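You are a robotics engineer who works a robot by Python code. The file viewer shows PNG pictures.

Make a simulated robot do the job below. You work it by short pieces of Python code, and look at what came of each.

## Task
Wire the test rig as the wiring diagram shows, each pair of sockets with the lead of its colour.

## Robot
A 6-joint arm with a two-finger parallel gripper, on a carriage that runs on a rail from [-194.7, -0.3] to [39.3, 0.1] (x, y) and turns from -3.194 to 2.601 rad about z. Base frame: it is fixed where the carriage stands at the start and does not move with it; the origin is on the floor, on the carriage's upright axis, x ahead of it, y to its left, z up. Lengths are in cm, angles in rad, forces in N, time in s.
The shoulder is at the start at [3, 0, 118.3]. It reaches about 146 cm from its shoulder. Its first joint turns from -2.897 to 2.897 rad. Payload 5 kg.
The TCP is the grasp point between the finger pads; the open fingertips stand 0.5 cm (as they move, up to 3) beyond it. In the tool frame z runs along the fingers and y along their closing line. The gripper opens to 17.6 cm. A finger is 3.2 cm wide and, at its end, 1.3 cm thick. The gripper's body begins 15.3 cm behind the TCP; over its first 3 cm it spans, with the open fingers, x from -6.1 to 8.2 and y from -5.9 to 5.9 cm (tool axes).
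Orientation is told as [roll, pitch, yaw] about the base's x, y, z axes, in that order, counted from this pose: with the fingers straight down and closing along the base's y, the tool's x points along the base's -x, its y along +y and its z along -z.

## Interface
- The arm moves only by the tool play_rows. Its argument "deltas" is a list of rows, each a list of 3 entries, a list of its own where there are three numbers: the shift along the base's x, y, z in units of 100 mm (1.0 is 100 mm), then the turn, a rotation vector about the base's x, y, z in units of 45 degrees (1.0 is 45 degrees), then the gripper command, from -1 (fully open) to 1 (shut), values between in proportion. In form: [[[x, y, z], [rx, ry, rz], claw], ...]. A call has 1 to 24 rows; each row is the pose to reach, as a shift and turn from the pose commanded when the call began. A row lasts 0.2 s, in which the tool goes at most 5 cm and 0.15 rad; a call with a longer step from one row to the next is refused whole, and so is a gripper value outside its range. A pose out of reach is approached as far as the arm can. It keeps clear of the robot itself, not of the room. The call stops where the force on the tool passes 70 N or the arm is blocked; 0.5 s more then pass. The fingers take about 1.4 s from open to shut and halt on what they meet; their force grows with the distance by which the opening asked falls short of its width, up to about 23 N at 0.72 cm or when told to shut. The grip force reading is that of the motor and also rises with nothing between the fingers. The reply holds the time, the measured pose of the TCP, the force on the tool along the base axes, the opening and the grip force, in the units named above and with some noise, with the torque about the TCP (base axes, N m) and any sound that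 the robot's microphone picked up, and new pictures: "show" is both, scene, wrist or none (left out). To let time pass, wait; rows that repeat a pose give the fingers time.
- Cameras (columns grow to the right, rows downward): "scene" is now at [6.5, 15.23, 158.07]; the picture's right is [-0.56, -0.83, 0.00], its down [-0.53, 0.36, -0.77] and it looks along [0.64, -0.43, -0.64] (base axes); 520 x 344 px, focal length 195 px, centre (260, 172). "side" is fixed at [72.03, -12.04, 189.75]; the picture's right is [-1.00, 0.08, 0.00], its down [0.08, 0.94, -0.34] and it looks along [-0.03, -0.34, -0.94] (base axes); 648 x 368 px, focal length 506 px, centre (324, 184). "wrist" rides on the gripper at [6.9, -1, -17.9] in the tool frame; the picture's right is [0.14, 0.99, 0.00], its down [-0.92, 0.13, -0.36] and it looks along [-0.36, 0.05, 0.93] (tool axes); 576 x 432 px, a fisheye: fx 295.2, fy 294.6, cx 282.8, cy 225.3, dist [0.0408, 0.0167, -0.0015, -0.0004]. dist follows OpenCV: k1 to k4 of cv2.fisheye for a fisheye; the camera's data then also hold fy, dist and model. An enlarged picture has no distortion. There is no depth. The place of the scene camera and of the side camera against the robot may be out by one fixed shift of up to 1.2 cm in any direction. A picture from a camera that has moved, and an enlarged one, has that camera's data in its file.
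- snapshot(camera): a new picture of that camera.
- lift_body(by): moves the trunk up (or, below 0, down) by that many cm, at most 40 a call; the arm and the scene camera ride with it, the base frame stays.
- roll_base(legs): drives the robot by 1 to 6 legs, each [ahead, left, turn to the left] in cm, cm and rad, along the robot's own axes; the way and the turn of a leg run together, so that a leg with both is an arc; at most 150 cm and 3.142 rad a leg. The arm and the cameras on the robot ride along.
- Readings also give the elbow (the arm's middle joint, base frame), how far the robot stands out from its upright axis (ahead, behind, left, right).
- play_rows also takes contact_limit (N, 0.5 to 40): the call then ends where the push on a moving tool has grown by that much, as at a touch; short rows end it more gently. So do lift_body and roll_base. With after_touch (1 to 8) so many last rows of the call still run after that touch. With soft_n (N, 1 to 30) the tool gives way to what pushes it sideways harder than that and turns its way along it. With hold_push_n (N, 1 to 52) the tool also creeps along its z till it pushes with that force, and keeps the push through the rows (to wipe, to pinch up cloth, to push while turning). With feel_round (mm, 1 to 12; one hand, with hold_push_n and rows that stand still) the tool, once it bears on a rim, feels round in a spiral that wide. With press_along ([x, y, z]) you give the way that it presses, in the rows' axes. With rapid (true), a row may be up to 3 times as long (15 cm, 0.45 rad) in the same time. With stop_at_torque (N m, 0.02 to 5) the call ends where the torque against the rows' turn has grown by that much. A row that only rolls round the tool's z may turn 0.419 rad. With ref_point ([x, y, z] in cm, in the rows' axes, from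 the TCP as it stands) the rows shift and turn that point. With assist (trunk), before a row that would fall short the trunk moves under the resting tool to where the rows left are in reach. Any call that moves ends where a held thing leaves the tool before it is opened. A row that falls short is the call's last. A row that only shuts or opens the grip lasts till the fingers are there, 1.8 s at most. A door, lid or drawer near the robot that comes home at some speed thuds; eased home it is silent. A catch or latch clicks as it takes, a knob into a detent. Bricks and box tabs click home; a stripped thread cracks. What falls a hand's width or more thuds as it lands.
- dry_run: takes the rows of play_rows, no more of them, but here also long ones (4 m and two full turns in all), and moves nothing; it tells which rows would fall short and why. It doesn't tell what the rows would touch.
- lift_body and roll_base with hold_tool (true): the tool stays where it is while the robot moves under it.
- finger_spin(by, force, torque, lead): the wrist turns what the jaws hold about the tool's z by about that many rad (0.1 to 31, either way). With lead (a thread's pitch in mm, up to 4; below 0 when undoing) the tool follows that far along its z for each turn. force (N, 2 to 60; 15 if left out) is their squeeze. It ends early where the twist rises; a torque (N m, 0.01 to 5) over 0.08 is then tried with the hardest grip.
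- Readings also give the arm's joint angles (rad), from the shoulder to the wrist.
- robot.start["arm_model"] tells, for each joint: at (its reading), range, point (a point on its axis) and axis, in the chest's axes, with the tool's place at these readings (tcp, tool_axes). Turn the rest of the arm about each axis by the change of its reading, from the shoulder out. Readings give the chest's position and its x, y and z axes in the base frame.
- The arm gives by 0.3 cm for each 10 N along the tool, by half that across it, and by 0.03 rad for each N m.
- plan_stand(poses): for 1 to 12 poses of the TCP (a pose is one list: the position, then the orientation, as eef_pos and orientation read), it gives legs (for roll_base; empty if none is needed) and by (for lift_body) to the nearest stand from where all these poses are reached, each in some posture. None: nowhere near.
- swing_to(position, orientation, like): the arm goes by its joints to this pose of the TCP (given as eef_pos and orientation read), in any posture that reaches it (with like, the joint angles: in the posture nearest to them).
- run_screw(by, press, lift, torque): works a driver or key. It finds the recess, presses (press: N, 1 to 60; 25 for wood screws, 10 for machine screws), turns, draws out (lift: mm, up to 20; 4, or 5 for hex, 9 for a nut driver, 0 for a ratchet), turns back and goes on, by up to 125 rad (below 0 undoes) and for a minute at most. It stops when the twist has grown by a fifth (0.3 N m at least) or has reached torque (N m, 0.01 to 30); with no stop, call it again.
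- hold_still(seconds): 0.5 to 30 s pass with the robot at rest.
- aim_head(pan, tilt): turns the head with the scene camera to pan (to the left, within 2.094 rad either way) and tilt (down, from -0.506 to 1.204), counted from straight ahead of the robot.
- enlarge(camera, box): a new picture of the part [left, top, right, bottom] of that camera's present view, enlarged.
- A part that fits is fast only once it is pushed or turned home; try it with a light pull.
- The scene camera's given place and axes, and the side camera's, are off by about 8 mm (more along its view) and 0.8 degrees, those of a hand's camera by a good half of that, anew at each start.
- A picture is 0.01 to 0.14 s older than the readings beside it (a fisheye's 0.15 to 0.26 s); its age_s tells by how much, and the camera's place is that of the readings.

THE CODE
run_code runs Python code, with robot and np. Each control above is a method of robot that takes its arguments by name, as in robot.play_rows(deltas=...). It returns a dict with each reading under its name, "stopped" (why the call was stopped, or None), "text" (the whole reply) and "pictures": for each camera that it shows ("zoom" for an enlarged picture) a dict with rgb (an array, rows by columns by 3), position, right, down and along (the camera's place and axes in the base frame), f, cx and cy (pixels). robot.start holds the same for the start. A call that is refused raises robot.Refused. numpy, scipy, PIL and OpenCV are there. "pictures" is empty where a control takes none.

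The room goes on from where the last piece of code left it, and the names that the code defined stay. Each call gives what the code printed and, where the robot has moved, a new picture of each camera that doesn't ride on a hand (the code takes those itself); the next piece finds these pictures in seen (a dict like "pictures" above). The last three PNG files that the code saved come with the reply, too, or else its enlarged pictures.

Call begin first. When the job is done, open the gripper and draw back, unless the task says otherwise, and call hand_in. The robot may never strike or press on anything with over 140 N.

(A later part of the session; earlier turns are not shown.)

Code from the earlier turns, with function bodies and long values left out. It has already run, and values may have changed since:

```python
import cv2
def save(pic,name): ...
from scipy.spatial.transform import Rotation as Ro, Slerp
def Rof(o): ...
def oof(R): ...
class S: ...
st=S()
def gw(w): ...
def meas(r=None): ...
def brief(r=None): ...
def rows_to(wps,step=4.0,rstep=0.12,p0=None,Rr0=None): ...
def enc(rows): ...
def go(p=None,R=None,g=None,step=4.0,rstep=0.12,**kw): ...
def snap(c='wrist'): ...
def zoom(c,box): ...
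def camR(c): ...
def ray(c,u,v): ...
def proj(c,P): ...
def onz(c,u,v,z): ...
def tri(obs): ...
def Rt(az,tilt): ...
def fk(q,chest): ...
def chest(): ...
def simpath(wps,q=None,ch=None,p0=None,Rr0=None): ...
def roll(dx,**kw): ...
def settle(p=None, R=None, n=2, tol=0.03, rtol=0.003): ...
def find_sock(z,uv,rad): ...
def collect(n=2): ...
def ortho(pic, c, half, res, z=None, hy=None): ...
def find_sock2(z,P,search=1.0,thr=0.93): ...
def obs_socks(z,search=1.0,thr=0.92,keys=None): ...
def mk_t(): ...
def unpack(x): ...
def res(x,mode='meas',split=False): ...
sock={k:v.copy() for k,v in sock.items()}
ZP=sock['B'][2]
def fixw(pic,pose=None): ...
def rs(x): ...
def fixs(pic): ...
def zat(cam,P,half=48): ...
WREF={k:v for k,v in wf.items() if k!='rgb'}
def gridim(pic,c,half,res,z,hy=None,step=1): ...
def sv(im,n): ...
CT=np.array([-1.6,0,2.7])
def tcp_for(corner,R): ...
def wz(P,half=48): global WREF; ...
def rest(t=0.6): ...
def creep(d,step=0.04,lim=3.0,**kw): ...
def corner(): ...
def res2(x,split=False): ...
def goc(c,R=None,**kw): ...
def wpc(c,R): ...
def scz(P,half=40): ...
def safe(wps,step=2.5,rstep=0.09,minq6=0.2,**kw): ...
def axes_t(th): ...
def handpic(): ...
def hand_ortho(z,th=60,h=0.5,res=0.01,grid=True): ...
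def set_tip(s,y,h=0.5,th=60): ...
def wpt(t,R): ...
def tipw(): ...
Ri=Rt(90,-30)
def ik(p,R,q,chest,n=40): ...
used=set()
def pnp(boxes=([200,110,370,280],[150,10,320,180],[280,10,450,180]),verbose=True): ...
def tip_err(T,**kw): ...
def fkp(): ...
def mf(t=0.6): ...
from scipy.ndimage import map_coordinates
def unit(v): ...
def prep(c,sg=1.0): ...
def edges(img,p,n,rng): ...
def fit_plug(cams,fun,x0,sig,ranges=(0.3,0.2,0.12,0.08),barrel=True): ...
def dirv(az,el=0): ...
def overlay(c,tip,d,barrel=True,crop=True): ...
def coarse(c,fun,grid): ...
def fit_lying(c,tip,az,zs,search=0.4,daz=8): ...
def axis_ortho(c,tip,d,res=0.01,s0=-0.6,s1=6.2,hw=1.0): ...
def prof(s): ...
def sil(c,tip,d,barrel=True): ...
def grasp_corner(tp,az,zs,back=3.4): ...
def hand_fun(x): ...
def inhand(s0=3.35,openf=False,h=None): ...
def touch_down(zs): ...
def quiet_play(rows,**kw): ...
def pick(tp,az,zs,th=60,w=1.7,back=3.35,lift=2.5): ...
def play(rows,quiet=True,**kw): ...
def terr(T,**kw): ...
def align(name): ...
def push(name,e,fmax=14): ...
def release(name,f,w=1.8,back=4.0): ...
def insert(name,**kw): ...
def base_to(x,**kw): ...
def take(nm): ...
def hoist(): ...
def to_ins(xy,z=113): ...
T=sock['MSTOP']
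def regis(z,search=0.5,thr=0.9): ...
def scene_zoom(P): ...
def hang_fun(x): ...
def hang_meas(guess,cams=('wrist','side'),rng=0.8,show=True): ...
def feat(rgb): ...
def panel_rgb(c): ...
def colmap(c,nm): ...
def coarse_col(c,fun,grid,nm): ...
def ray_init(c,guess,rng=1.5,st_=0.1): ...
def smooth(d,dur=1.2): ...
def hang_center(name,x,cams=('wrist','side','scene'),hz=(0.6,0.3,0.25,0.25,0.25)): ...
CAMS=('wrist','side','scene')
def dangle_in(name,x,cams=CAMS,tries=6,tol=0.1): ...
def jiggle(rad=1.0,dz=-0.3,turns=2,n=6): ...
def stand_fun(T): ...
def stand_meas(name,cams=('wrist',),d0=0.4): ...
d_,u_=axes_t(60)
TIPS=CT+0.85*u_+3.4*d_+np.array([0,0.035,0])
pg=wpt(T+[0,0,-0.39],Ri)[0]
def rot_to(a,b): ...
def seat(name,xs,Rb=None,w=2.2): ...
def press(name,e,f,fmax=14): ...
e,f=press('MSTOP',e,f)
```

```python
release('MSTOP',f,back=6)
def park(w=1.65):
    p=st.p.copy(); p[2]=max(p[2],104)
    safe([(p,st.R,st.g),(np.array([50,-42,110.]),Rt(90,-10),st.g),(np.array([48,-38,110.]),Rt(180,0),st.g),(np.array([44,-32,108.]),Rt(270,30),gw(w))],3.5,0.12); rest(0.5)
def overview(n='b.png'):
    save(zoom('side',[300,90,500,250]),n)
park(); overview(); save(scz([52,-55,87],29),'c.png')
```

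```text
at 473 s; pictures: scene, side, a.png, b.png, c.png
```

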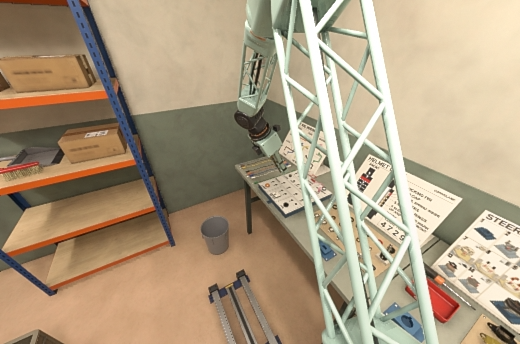

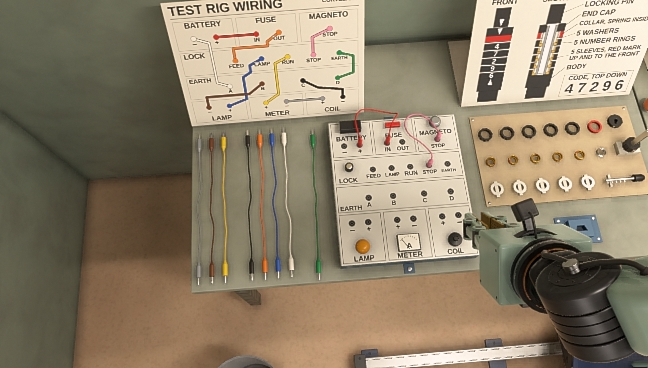

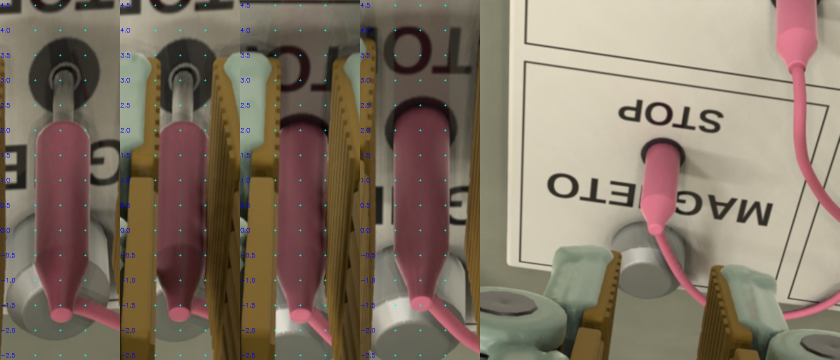

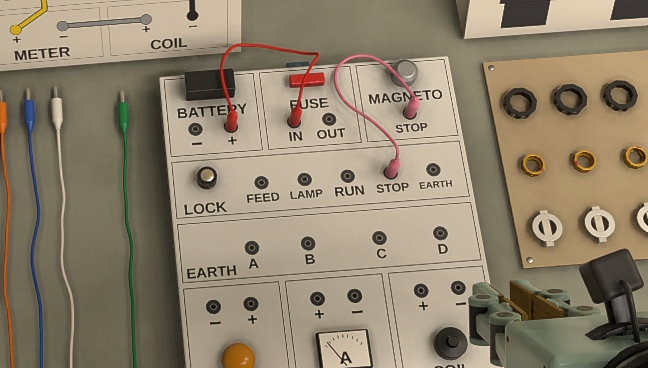

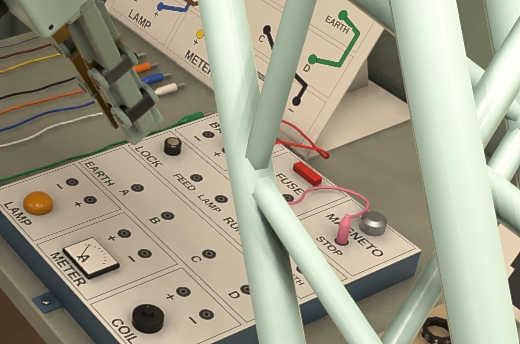

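```python
def coarse_col(c,fun,grid,nm,score=False):
    L=colmap(c,nm); best=None
    for x in grid:
        t,d=fun(x); p,n,sc=sil(c,t,d); m=np.r_[4:16,20:43]; p=p[m];n=n[m]
        ax=proj(c,t-np.linspace(2,4.2,8)[:,None]*d); pin=np.vstack([p-0.15*sc*n,ax,ax]); po=p+0.15*sc*n
        s=map_coordinates(L,pin[:,::-1].T,order=1).mean()-0.7*map_coordinates(L,po[:,::-1].T,order=1).mean()
        if best is None or s>best[0]: best=(s,x)
    return (best[1],best[0]) if score else best[1]
def hang_meas(guess,cams=CAMS,rng=0.8,show=True):
    cs=[];ob=[];sc=[];allc=[]
    for cn in cams:
        if cn=='wrist': c,n=regis(wz(guess))
        elif cn=='side': c,n=regis(zat('side',guess))
        else: c,n=scene_zoom(guess)
        v=unit(guess-c['position']); a=unit(np.cross(v,[0,0,1.])); b=np.cross(v,a); g=np.arange(-rng,rng+.01,0.08 if rng<1 else 0.12)
        x,s=coarse_col(c,hang_fun,[np.r_[guess+i*a+j*b,0,0] for i in g for j in g],st.lead,True); sc.append((cn[:2],round(float(s),2),n)); allc.append(c)
        if s>0.3 and n>0: cs.append(c); ob.append((c,*proj(c,x[:3])))
    st.hs=sc; st.hc=allc
    if len(cs)<2:
        sv(np.hstack([overlay(c,guess,np.array([0,0,-1.])) for c in allc]),'a.png'); raise Exception('hanging plug not seen %s'%sc)
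    t=tri(ob); x,e=fit_plug(cs,hang_fun,np.r_[t,0,0],[1,1,1,0.1,0.1],(0.15,0.1,0.07))
    if show: sv(np.hstack([overlay(c,*hang_fun(x)) for c in allc]),'a.png')
    return x,e
REL=np.array([0.44,-5.0,-28.1])
def fetch(nm,name,h=3.5):
    st.lead=nm; take(nm); hoist(); T=sock[name]
    t=T+[0,0,h]-REL+Ri@st.tip
    to_ins(t[:2],t[2]+5); smooth([0,0,-5],1.6); rest(4)
fetch('orange','OUT'); T=sock['OUT']; save(snap(),'b.png')
x,r=hang_meas(T+[0,0,3.5],CAMS,1.5); print('hang',x-np.r_[T,0,0],'%.3f'%r,st.hs,'rel',x[:3]-fkp())
```

```text
base [-13.11, -0.25, 0.006] [-13.32, -0.14, 118.43] None
lying [ 84.053 -66.64   80.55 ] -89.85095197357663 e 0.012
touch True corner above surface 0.16
open fit [ 3.321 -0.076 -0.001  0.002  0.56 ] e 0.014
held [ 3.385  0.007 -0.001  0.027  0.56 ] e 0.016 w 1.07 gf 23.4
base [-26.86, 0.11, 0.002] [-26.9, -0.06, 118.48] None
hang [-0.175  0.711  3.289  0.001  0.061] 0.010 [('wr', 0.8, 2), ('si', 0.79, 1), ('sc', 0.71, 16)] rel [  0.373  -4.489 -28.148]
at 517 s; pictures: scene, side, b.png, a.png
```

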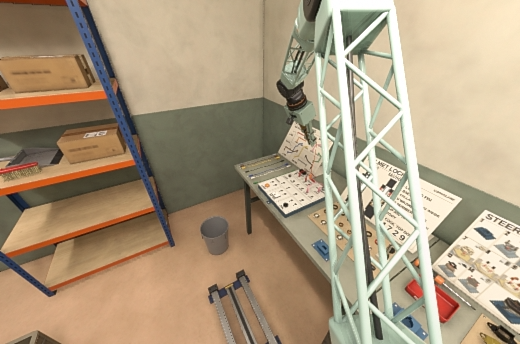

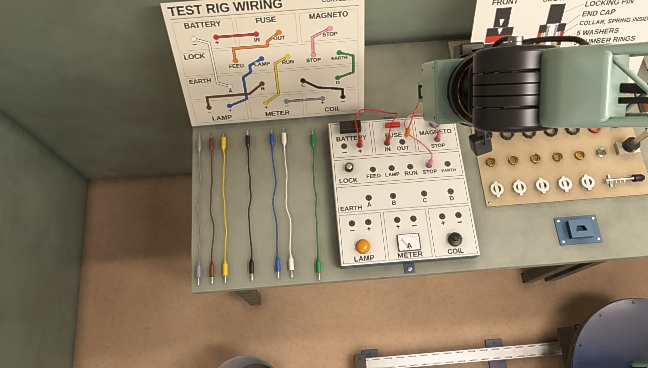

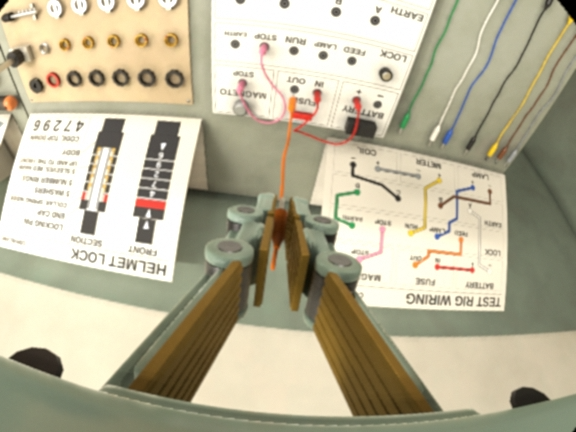

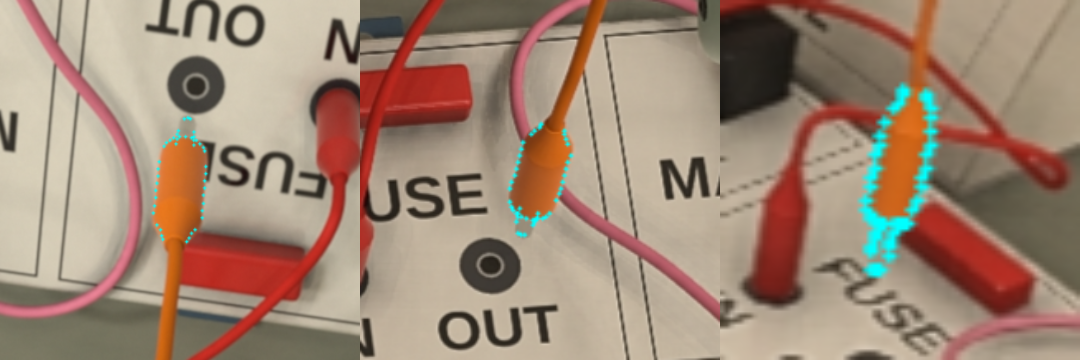

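```python
def hang_meas(guess,cams=CAMS,rng=0.8,show=True):
    cs=[];ob=[];sc=[];allc=[]
    for cn in cams:
        if cn=='wrist':
            zz=wz(guess); c,n=regis(zz)
            if n<2:
                uv=proj(fixw(WREF),guess); c=fixw(zz,pnp(([max(uv[0]-90,0),max(uv[1]-110,0),uv[0]+90,max(uv[1]-110,0)+180],),False)); n=-1
        elif cn=='side': c,n=regis(zat('side',guess)); n=n or -1
        else: c,n=scene_zoom(guess)
        v=unit(guess-c['position']); a=unit(np.cross(v,[0,0,1.])); b=np.cross(v,a); g=np.arange(-rng,rng+.01,0.08 if rng<1 else 0.12)
        x,s=coarse_col(c,hang_fun,[np.r_[guess+i*a+j*b,0,0] for i in g for j in g],st.lead,True); sc.append((cn[:2],round(float(s),2),n)); allc.append(c)
        if s>0.4 and n!=0: cs.append(c); ob.append((c,*proj(c,x[:3])))
    st.hs=sc; st.hc=allc
    if len(cs)<2:
        sv(np.hstack([overlay(c,guess,np.array([0,0,-1.])) for c in allc]),'a.png'); raise Exception('hanging plug not seen %s'%sc)
    t=tri(ob); x,e=fit_plug(cs,hang_fun,np.r_[t,0,0],[1,1,1,0.1,0.1],(0.15,0.1,0.07))
    if show: sv(np.hstack([overlay(c,*hang_fun(x)) for c in allc]),'a.png')
    return x,e
def dangle(name,x,cams=CAMS):
    T=sock[name]
    e=x[:3]-T; smooth(-e+[0,0,1.4],2.0); rest(3)
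    x,r=hang_meas(T+[0,0,1.4],cams,0.7); print('hang',x-np.r_[T,0,0],'%.3f'%r,st.hs)
    return dangle_in(name,x,cams)
x=dangle('OUT',x)
sv(hand_ortho(handpic()),'b.png')
```

```text
hang [-0.276 -0.1    1.449 -0.006  0.076] 0.009 [('wr', 0.81, 3), ('si', 0.79, 2), ('sc', 0.72, 16)]
hang [-0.186 -0.316  0.325 -0.006  0.071] 0.010
  up [-0.056 -0.302  1.729 -0.014  0.057] 0.006
hang [ 0.059 -0.272  0.299 -0.015  0.057] 0.011
  up [ 0.145 -0.018  1.724 -0.007  0.046] 0.008
hang [ 0.129  0.041  0.263 -0.013  0.05 ] 0.015
  up [ 0.12   0.204  1.713 -0.002  0.051] 0.012
hang [ 0.044  0.14   0.198 -0.004  0.056] 0.010
  up [-0.03   0.151  1.699 -0.005  0.063] 0.012
hang [-0.067 -0.026  0.18  -0.007  0.057] 0.016
down [-0.028 -0.014 -0.369  0.003  0.102] 0.019
at 546 s; pictures: scene, side, a.png, b.png
```

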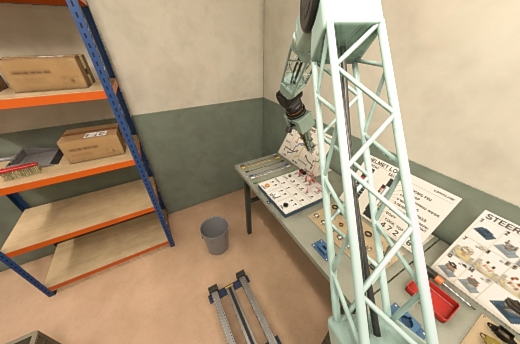

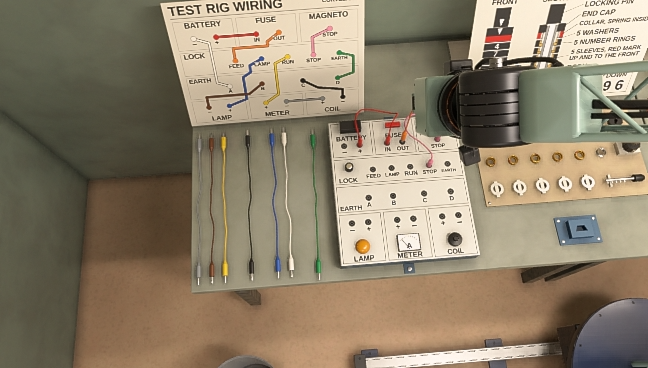

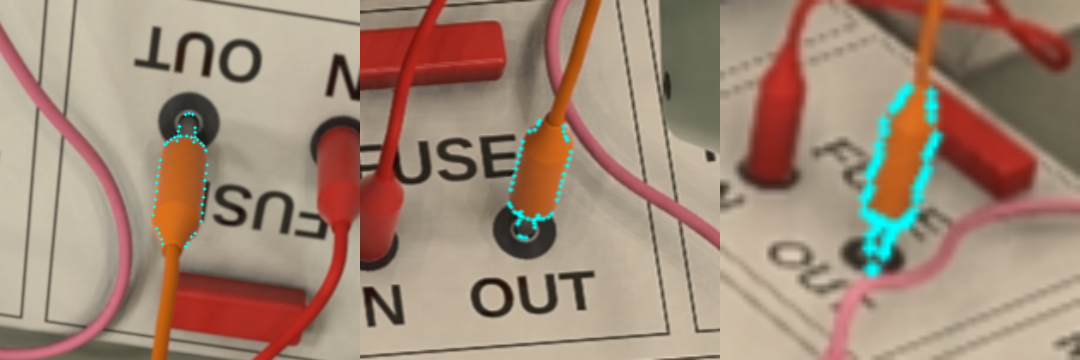

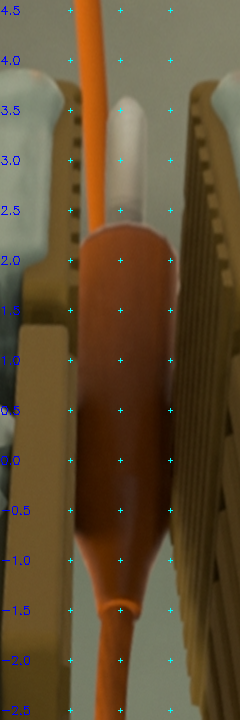

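```python
def carry(name2,via=None):
    T2=sock[name2]; wps=[wpt(v,Ri) for v in (via or [])]+[wpt(T2+[0,0,6],Ri),wpt(T2+[0,0,2.5],Ri)]
    safe(wps,0.6); rest(0.5)
used.add('OUT'); carry('FEED'); save(snap(),'b.png')
insert('FEED'); save(snap(),'c.png')
```

```text
held [ 3.436  0.009 -0.002  0.013  0.56 ] e 0.009
aligned [0.046 0.009 0.287]
entered 0.64 stopped
SOUND heard: snap
0.63:2 1.00:2 1.05:4 1.10:7 1.22:8 1.55:7 1.71:8 1.67:10 1.70:14 [-0.04 -1.61 14.31]
pressed [ 0.042  0.027 -1.574]
at 578 s; pictures: scene, side, b.png, a.png, c.png
```

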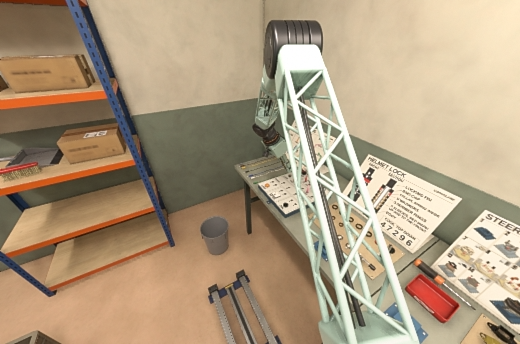

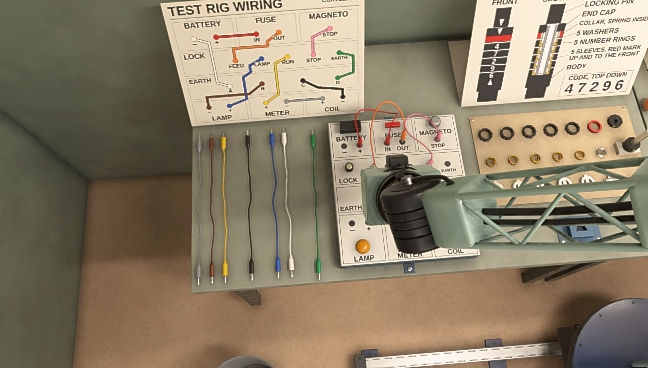

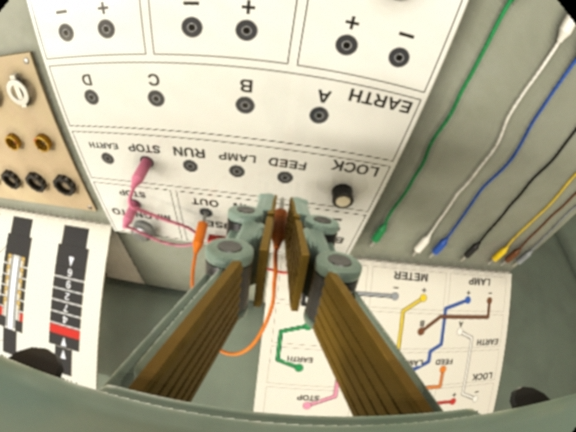

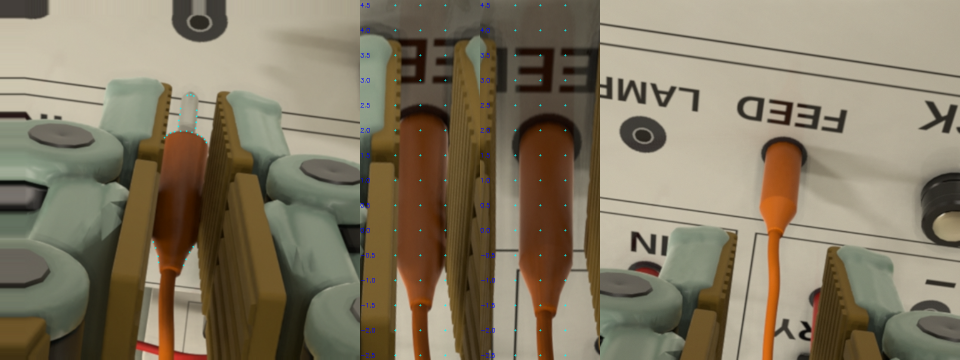

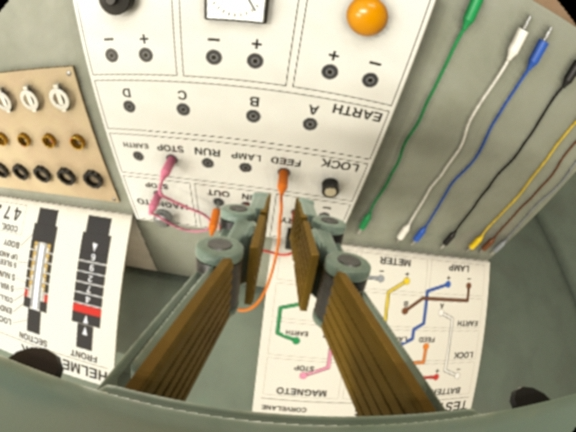

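```python
TIPS[1]=0.0
def align(name):
    T=sock[name]
    x,e,h=inhand(st.hx[0]); print('held',x,'e %.3f'%e); st.ims=[overlay(h,*hand_fun(x),False)]
    if e>0.03 or abs(x[0]-st.hx[0])>0.15:
        sv(np.hstack(st.ims),'a.png'); raise Exception('plug moved in the hand?')
    st.tip=hand_fun(x)[0]; st.tip[1]=0.005
    for hz in(0.6,0.3,0.25,0.25):
        e=terr(T)
        if e[2]<0.45 and np.hypot(*e[:2])<0.05: break
        go(st.p-e+[0,0,hz],step=0.4); rest(0.5)
    else: e=terr(T)
    print('aligned',e); return e
def stand_meas(name,cams=('wrist','side','scene'),d0=0.35):
    T=sock[name]; cs=[]; f=stand_fun(T); g=np.arange(-0.2,0.21,0.04); grid=[np.array([d0,a,b]) for a in g for b in g]; sc=[]; allc=[]
    for cn in cams:
        if cn=='wrist': c=fixw(wz(T+[0,0,1.8]),pnp(verbose=False)); n=1
        elif cn=='side': c=regis(zat('side',T))[0]; n=1
        else: c,n=scene_zoom(T)
        x_,s=coarse_col(c,f,grid,st.lead,True); sc.append(round(float(s),2)); allc.append(c)
        if cn=='wrist': x=x_
        if cn=='wrist' or (s>0.55 and n>0): cs.append(c)
    x,e=fit_plug(cs,f,x,[0.02,0.2,0.2],(0.15,0.1,0.07))
    st.ims=[overlay(c,*f(x)) for c in allc]; sv(np.hstack(st.ims),'a.png'); print('standing',x,'%.3f'%e,sc)
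    return x,e
def lineup(name,w=1.9):
    T=sock[name]; st.th=60; st.tip=TIPS.copy(); pg=wpt(T+[0,0,-0.39],Ri)[0]; q=pg-Ri[:,2]*8
    zz=max(q[2],st.p[2])
    safe([(np.r_[st.p[:2],zz],Ri,gw(w)),(np.r_[q[0],st.p[1],zz],Ri,gw(w)),(q,Ri,gw(w))],1.0); rest()
    return stand_meas(name)
xs_,e=lineup('OUT'); save(snap(),'b.png')
```

```text
standing [ 0.202 -0.011  0.11 ] 0.009 [0.83, 0.3, 0.3]
at 583 s; pictures: scene, side, a.png, b.png
```

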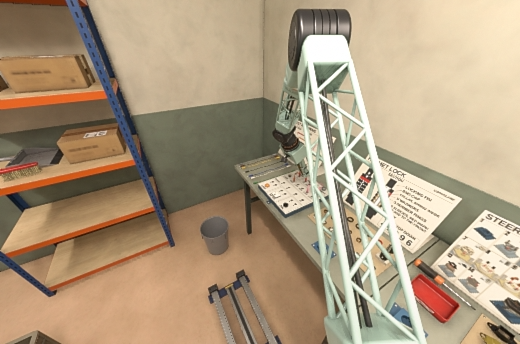

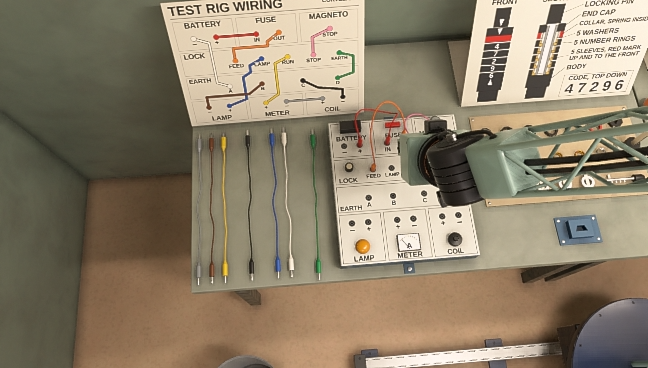

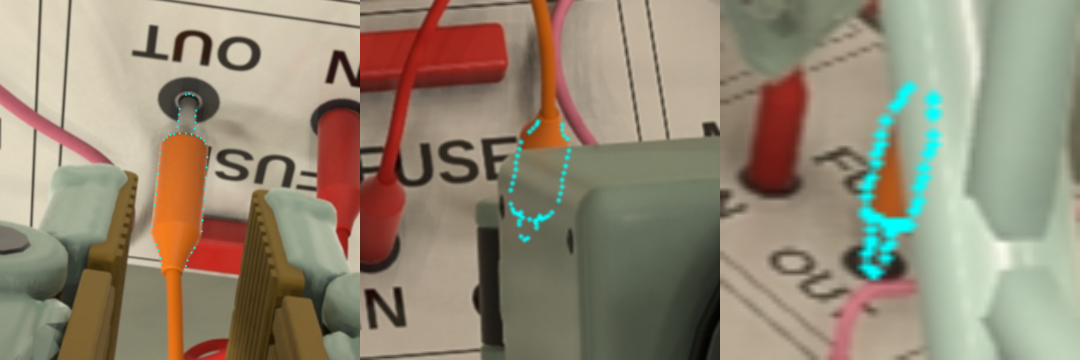

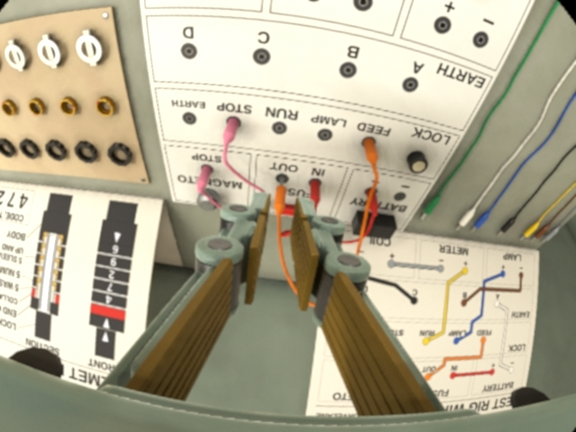

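```python
def finish(name,xs,w=1.9,back=6):
    e,f=seat(name,np.array([max(xs[0],0.15)+0.03,xs[1],xs[2]]),w=w); e,f=press(name,e,f)
    if e[2]>-1.5 or f[2]<12:
        sv(np.hstack(st.ims),'a.png'); raise Exception('not seated')
    release(name,f,back=back)
finish('OUT',xs_); park(); overview()
```

```text
gripped 1.15 [0.53 0.01 0.29]
Traceback (most recent call last):
  File "code61", line 7, in <module>
    finish('OUT',xs_); park(); overview()
    ~~~~~~^^^^^^^^^^^
  File "code61", line 3, in finish
    e,f=seat(name,np.array([max(xs[0],0.15)+0.03,xs[1],xs[2]]),w=w); e,f=press(name,e,f)
        ~~~~^^^^^^^^^^^^^^^^^^^^^^^^^^^^^^^^^^^^^^^^^^^^^^^^^^^^^^^
  File "code55", line 15, in seat
    if not 0.9<st.r['gripper_width']<1.15: sv(np.hstack(st.ims),'a.png'); raise Exception('bad grip')
                                                                          ^^^^^^^^^^^^^^^^^^^^^^^^^^^
Exception: bad grip
at 590 s; pictures: scene, side, a.png
```

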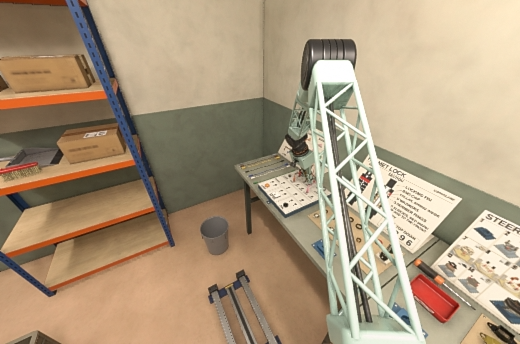

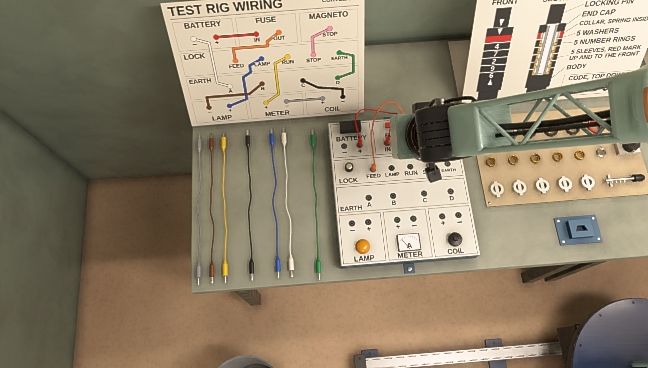

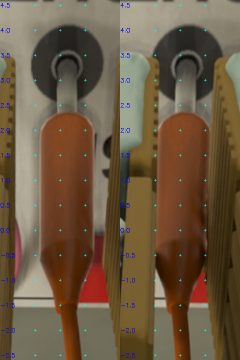

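```python
rest(1); brief(); save(wz(sock['OUT']+[0,0,3],60),'b.png')
```

```text
t 590.5 p [50.43, -57.85, 88.56] o [-0.014, -0.418, -1.568] F [0.4, 0.5, -0.5] w 1.15 gf 22.8 q [0.532, 0.932, 0.0, 1.553, -0.721, 0.564, 1.635] stop None
at 591 s; pictures: scene, side, b.png
```

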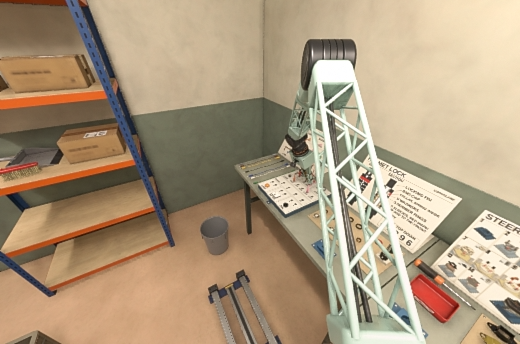

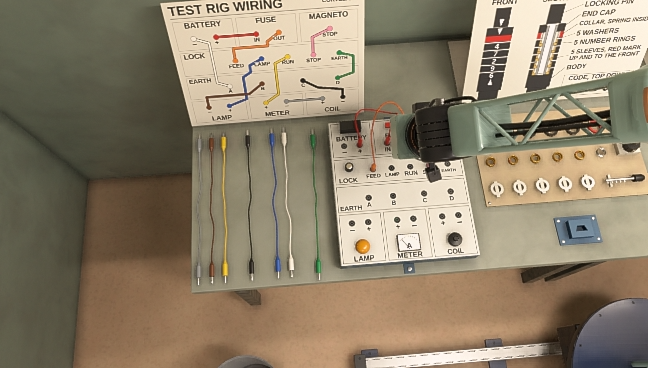

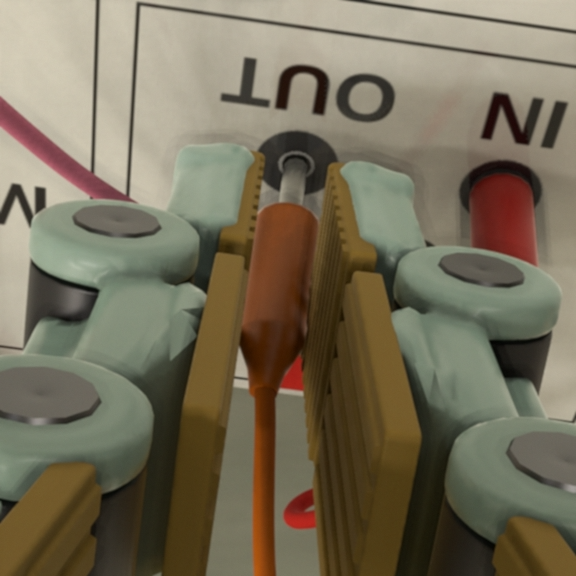

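```python
def upright(name,dep,Rb=None):
    T=sock[name]; Rb=Ri if Rb is None else Rb; d_=axes_t(60)[0]
    mouth=st.p+st.R@(st.tip-d_*dep*0.5); p1=mouth-Rb@(st.tip-d_*dep*0.5)
    play(rows_to([(p1,Rb,1.0)],0.3,0.02)); f=mf(0.5); e=terr(T); print('upright',f,e); return e,f
def seat(name,xs,Rb=None,w=2.2):
    T=sock[name]; Rb=Ri if Rb is None else Rb; st.th=60; st.tip=TIPS.copy()
    t,d=stand_fun(T)(xs); Rh=rot_to(np.array([0,0,-1.]),d)@Rb
    pg=t-Rh@st.tip
    safe([(pg-Rh[:,2]*3.2,Rh,gw(w))],1.0); rest(0.5)
    p,R=pnp(verbose=False); corr=(pg-Rh[:,2]*3.2)-p
    go(st.p+corr,step=0.4); r=creep(Rh[:,2]*3.2,0.25,3.0); rest(0.5)
    if r['stopped']: save(wz(T+[0,0,2]),'b.png'); raise Exception('touched something')
    st.ims=[cv2.resize(hand_ortho(handpic(),60,0.85),(120,360))]
    go(g=1.0); f=mf(0.5); print('gripped',st.r['gripper_width'],f)
    st.ims.append(cv2.resize(hand_ortho(handpic(),60,0.85),(120,360)))
    if not 0.85<st.r['gripper_width']<1.22: sv(np.hstack(st.ims),'a.png'); raise Exception('bad grip')
    return upright(name,xs[0],Rb)
e,f=upright('OUT',0.23); e,f=press('OUT',e,f)
if e[2]<-1.5 and f[2]>12:
    release('OUT',f,back=6); park(); overview()
else: sv(np.hstack(st.ims),'a.png')
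```

```text
upright [-0.15  0.11 -0.02] [-0.064 -0.071 -0.201]
SOUND heard: snap
0.42:1 0.48:3 0.72:3 1.04:5 1.07:6 1.18:9 1.48:7 1.46:7 1.66:12 1.70:13 1.65:15 [-1.24  1.47 15.28]
pressed [ 0.001  0.028 -1.615]
at 618 s; pictures: scene, side, a.png, b.png
```

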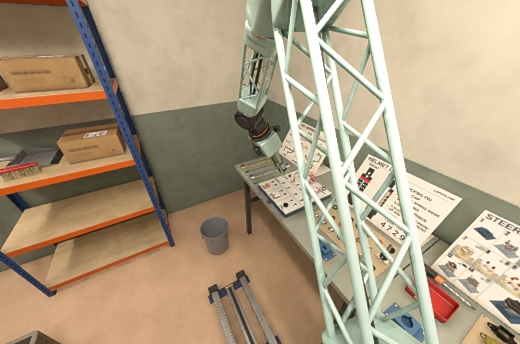

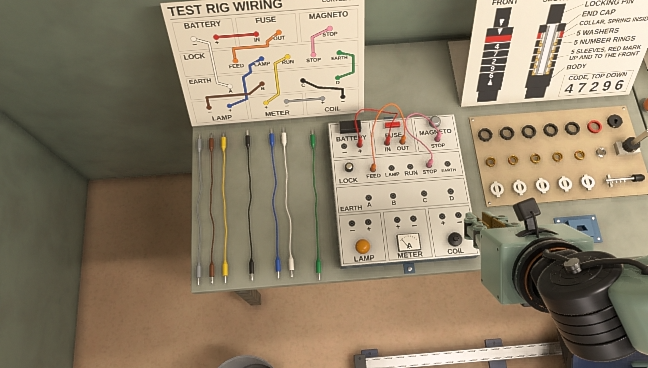

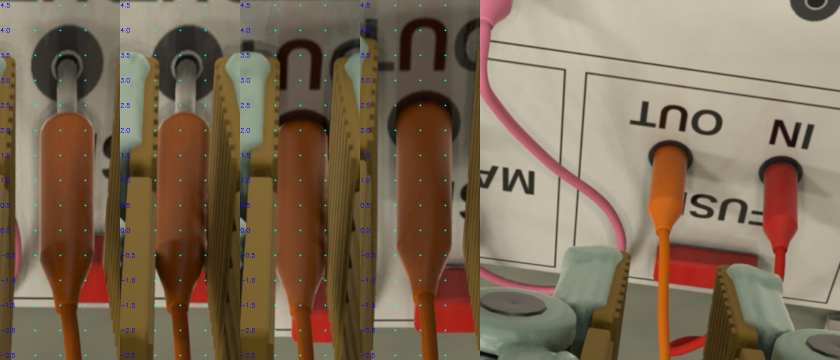

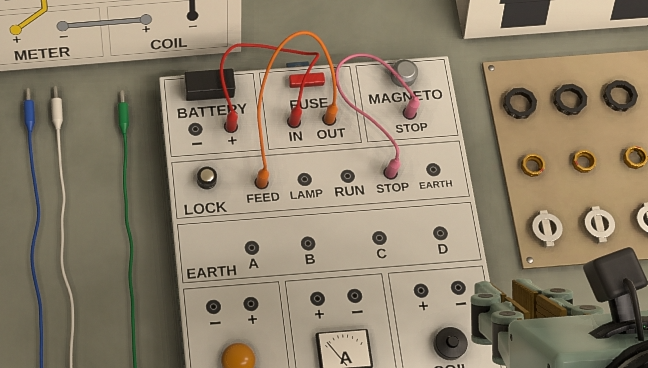

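```python
def unpark():
    safe([(np.array([48,-38,110.]),Rt(180,0),st.g),(np.array([50,-42,110.]),Rt(90,-10),st.g),(np.array([52,-45,106.]),Ri,st.g)],3.5,0.12)
def repress(name,w=1.8):
    T=sock[name]; st.th=60; st.tip=TIPS.copy(); pg=wpt(T+[0,0,-1.55],Ri)[0]; q=pg-Ri[:,2]*9
    zz=max(q[2],st.p[2])
    safe([(np.r_[st.p[:2],zz],Ri,gw(w)),(np.r_[q[0],st.p[1],zz],Ri,gw(w)),(q,Ri,gw(w))],1.5); rest()
    e,f=seat(name,np.array([1.55,0,0]),w=w); e,f=press(name,e,f); release(name,f,back=6)
unpark(); repress('IN')
```

```text
gripped 0.99 [ 0.62  0.13 -0.02]
upright [-0.15 -0.17  0.24] [ 0.018 -0.008 -1.455]
1.66:4 1.68:7 1.73:11 1.73:13 1.85:15 [-1.65 -0.3  14.76]
pressed [ 0.017 -0.014 -1.566]
at 648 s; pictures: scene, side, a.png
```

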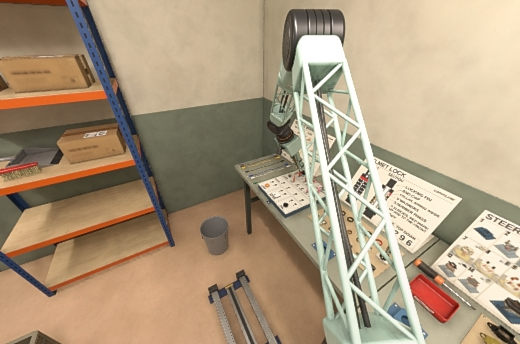

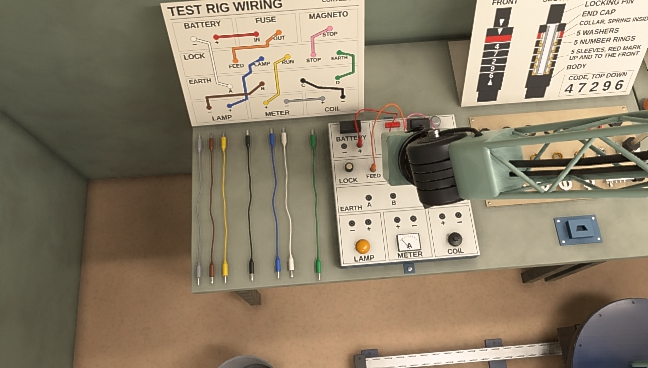

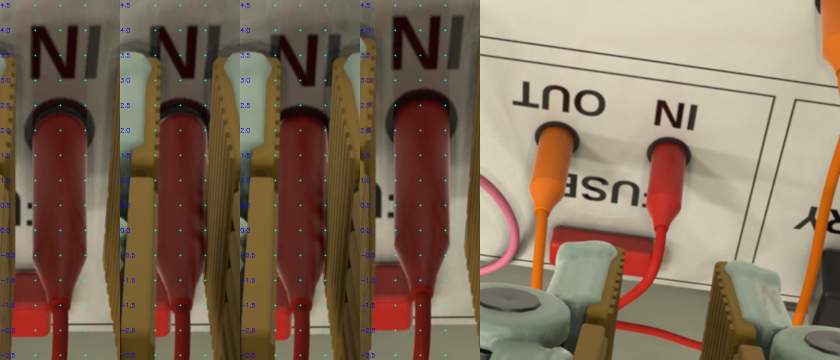

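```python
def release(name,f,w=1.8,back=4.0):
    go(st.p+[0,0,f[2]*0.032],step=0.2); go(g=gw(w)); st.ims.append(cv2.resize(hand_ortho(handpic(),st.th),(120,360)))
    used.add(name)
    hv=st.R[:,0].copy(); hv[2]=0; hv=unit(hv)
    go(st.p-st.R[:,2]*back,step=0.7); go(st.p+2*hv+[0,0,6],step=1.5); rest(0.5)
    st.ims.append(cv2.resize(np.asarray(wz(sock[name]+[0,0,1.5])['rgb']).astype(np.uint8),(360,360))); sv(np.hstack(st.ims),'a.png')
REL=np.array([0.4,-4.8,-28.12])
park(); fetch('white','BAT-'); T=sock['BAT-']; g=T+[0,0,3.5]
cs=[regis(wz(g))[0],regis(zat('side',g))[0],scene_zoom(g)[0]]
sv(np.hstack([overlay(c,g,np.array([0,0,-1.])) for c in cs]),'b.png'); save(snap(),'c.png')
```

```text
base [-18.9, -0.0, -0.005] [-19.14, -0.03, 118.49] None
lying [ 78.102 -66.712  80.55 ] -89.85750897425372 e 0.013
touch True corner above surface -0.03
open fit [ 3.242 -0.094 -0.    -0.001  0.56 ] e 0.011
held [ 3.169 -0.002 -0.002 -0.004  0.56 ] e 0.014 w 1.01 gf 22.9
base [-26.75, 0.36, -0.003] [-27.22, -0.06, 118.46] None
at 700 s; pictures: scene, side, a.png, b.png, c.png
```

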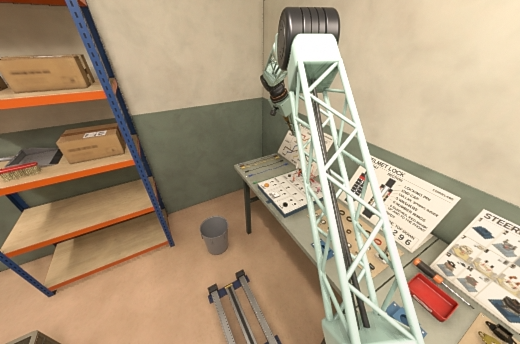

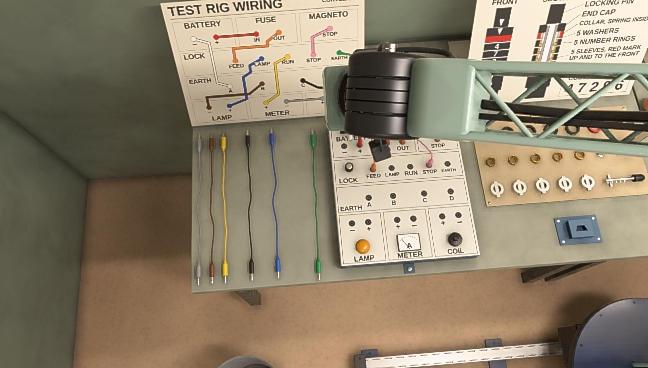

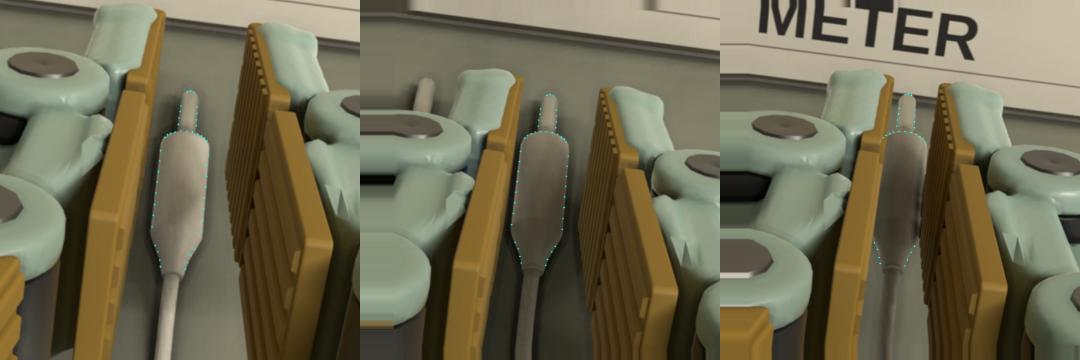

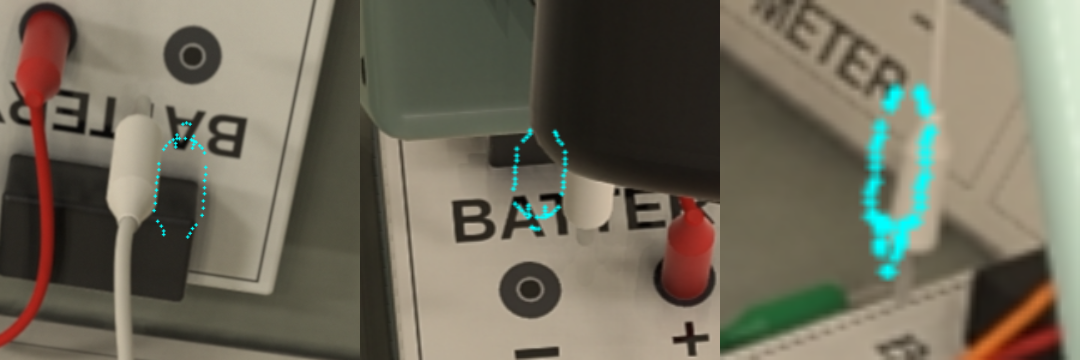

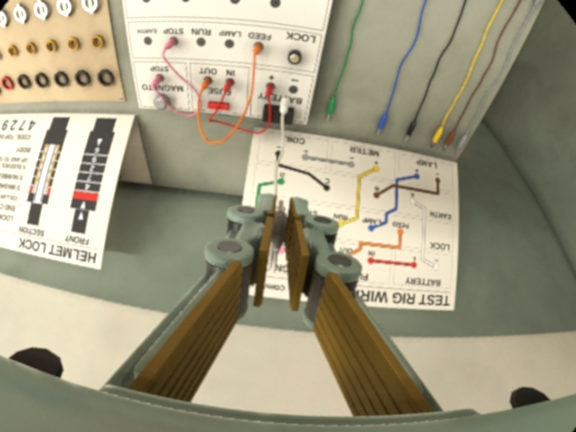

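```python
def uncrop(c,tip,d,u,v):
    p,n,sc=sil(c,tip,d); m=(p.min(0)+p.max(0))/2; h=int(4*sc); return m+(np.array([u,v])-179.5)*2*h/360
DN=np.array([0,0,-1.])
t=tri([(c,*uncrop(c,g,DN,*uv)) for c,uv in zip(cs,[(143,97),(226,243),(183,303)])]); print(t-T)
_cc=coarse_col
def coarse_white(c,fun,grid,score=False):
    img=prep(c,1.2); gl=img.mean(-1); G=np.hypot(cv2.Sobel(gl,cv2.CV_32F,1,0),cv2.Sobel(gl,cv2.CV_32F,0,1))/8; best=None; top=np.sqrt(panel_rgb(c)).mean()
    for x in grid:
        t,d=fun(x); p,n,sc=sil(c,t,d); k=max(0.05*sc,1.2)
        a=map_coordinates(gl,(p+k*n)[:,::-1].T,order=1,mode='nearest')-map_coordinates(gl,(p-k*n)[:,::-1].T,order=1,mode='nearest')
        m=np.r_[4:12,20:28,32:43]; pin=np.vstack([(p-0.2*sc*n)[m],proj(c,t-np.linspace(2,4.2,8)[:,None]*d)])
        dark=np.clip(0.85*top-map_coordinates(gl,pin[:,::-1].T,order=1,mode='nearest'),0,None).mean()
        s=np.sqrt(np.abs(a)).mean()-0.5*dark-0.3*k*map_coordinates(G,pin[:,::-1].T,order=1,mode='nearest').mean()
        if best is None or s>best[0]: best=(s,x)
    return (best[1],best[0]) if score else best[1]
def coarse_col(c,fun,grid,nm,score=False):
    return coarse_white(c,fun,grid,score) if nm=='white' else _cc(c,fun,grid,nm,score)
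WS=('wrist','scene')
x,r=hang_meas(t,WS,0.5); print(x-np.r_[T,0,0],r,st.hs)
e=x[:3]-T; smooth(-e+[0,0,1.6],2.0); rest(5)
x,r=hang_meas(T+[0,0,1.6],WS,0.7); print(x-np.r_[T,0,0],r,st.hs)
```

```text
[-1.099  0.416  3.337]
[-1.074  0.477  3.482 -0.007  0.064] 0.009635365798170741 [('wr', 1.13, -1), ('sc', 0.93, 9)]
[-0.281 -0.252  1.633 -0.022  0.063] 0.00724213812526624 [('wr', 1.02, -1), ('sc', 0.97, 9)]
at 707 s; pictures: scene, side, a.png
```

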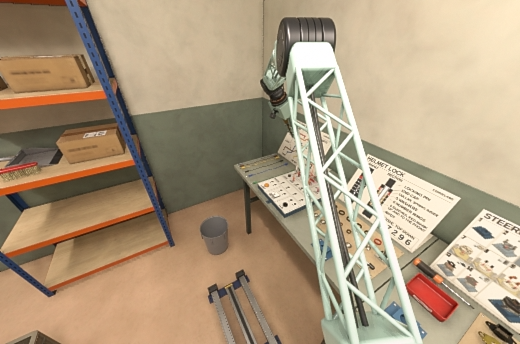

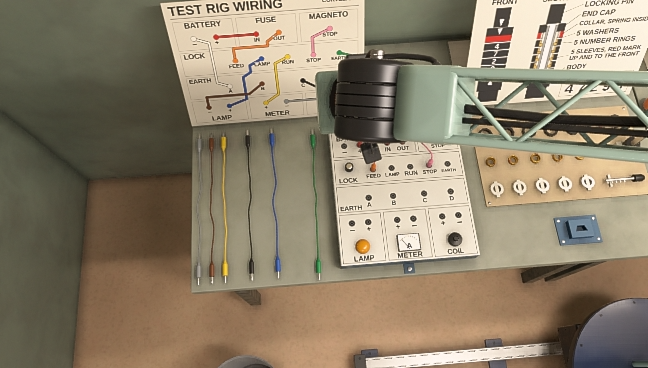

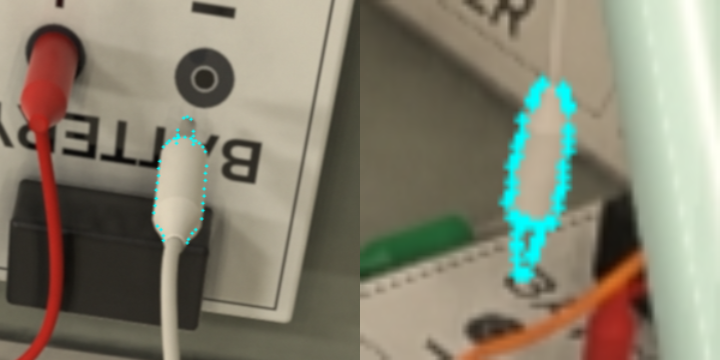

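```python
def dangle_in(name,x,cams=CAMS,tries=8,tol=0.1):
    T=sock[name]; gain=0.8
    for i in range(tries):
        e=x[:3]-T; smooth([-gain*e[0],-gain*e[1],0.2-e[2]],1.2); rest(0.5)
        x,r=hang_meas(T+[0,0,0.2],cams,0.5); e=x[:3]-T; print('hang',x-np.r_[T,0,0],'%.3f'%r)
        if r>0.03: raise Exception('bad fit')
        if np.hypot(*e[:2])<tol:
            smooth([0,0,-e[2]-0.8],1.0); rest(0.5)
            x,r=hang_meas(T+[0,0,-0.35],cams,0.5); print('down',x-np.r_[T,0,0],'%.3f'%r)
            return x,True
        smooth([-0.4*e[0],-0.4*e[1],1.5],1.2); rest(1.5); gain=0.35
        x,r=hang_meas(T+[0,0,e[2]+1.5],cams,0.5); print('  up',x-np.r_[T,0,0],'%.3f'%r)
    return x,False
x,ok=dangle_in('BAT-',x,WS); save(wz(T+[0,0,1.5]),'b.png')
```

```text
hang [ 0.077 -0.401  0.286 -0.006  0.056] 0.008
  up [ 0.359 -0.425  1.734  0.014  0.039] 0.010
hang [ 0.424 -0.444  0.168  0.02   0.025] 0.013
  up [ 0.451 -0.198  1.674  0.026  0.036] 0.007
hang [ 0.36  -0.189  0.219  0.03   0.027] 0.013
  up [0.204 0.013 1.727 0.017 0.044] 0.006
hang [0.063 0.062 0.29  0.016 0.055] 0.010
down [ 0.009  0.057 -0.176  0.02   0.092] 0.012
at 726 s; pictures: scene, side, a.png, b.png
```

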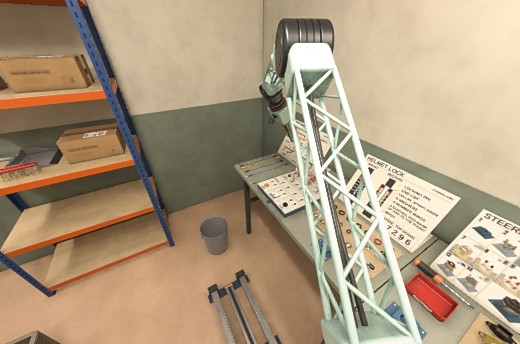

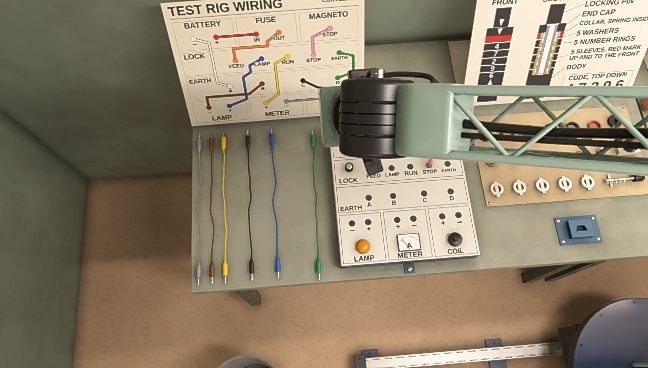

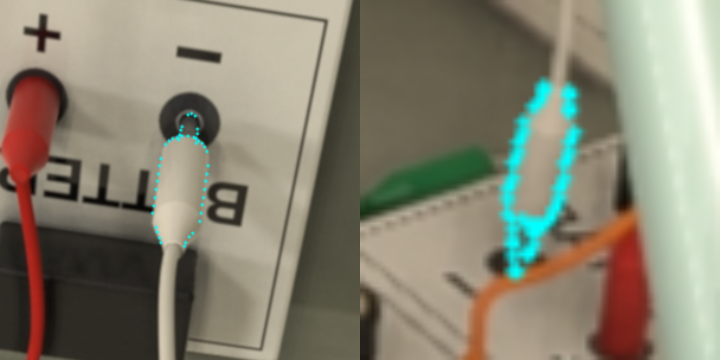

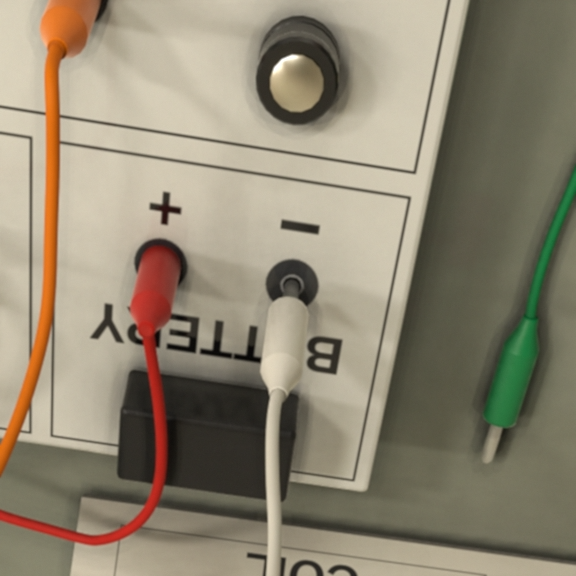

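```python
used.add('BAT-'); carry('A',[[62,-52,ZP+14]]); save(snap(),'b.png')
e=align('A'); e,f=push('A',e); sv(np.hstack(st.ims),'a.png')
if e[2]<-1.5 and f[2]>12: release('A',f); save(snap(),'c.png')
```

```text
held [ 3.18   0.005 -0.003 -0.     0.56 ] e 0.008
aligned [ 0.031 -0.034  0.136]
entered 0.07 stopped
Traceback (most recent call last):
  File "code68", line 3, in <module>
    e=align('A'); e,f=push('A',e); sv(np.hstack(st.ims),'a.png')
                      ~~~~^^^^^^^
  File "code41", line 39, in push
    save(wz(T),'b.png'); go(st.p+[0,0,0.5]); raise Exception('missed the hole')
                                             ^^^^^^^^^^^^^^^^^^^^^^^^^^^^^^^^^^
Exception: missed the hole
at 741 s; pictures: scene, side, b.png
```

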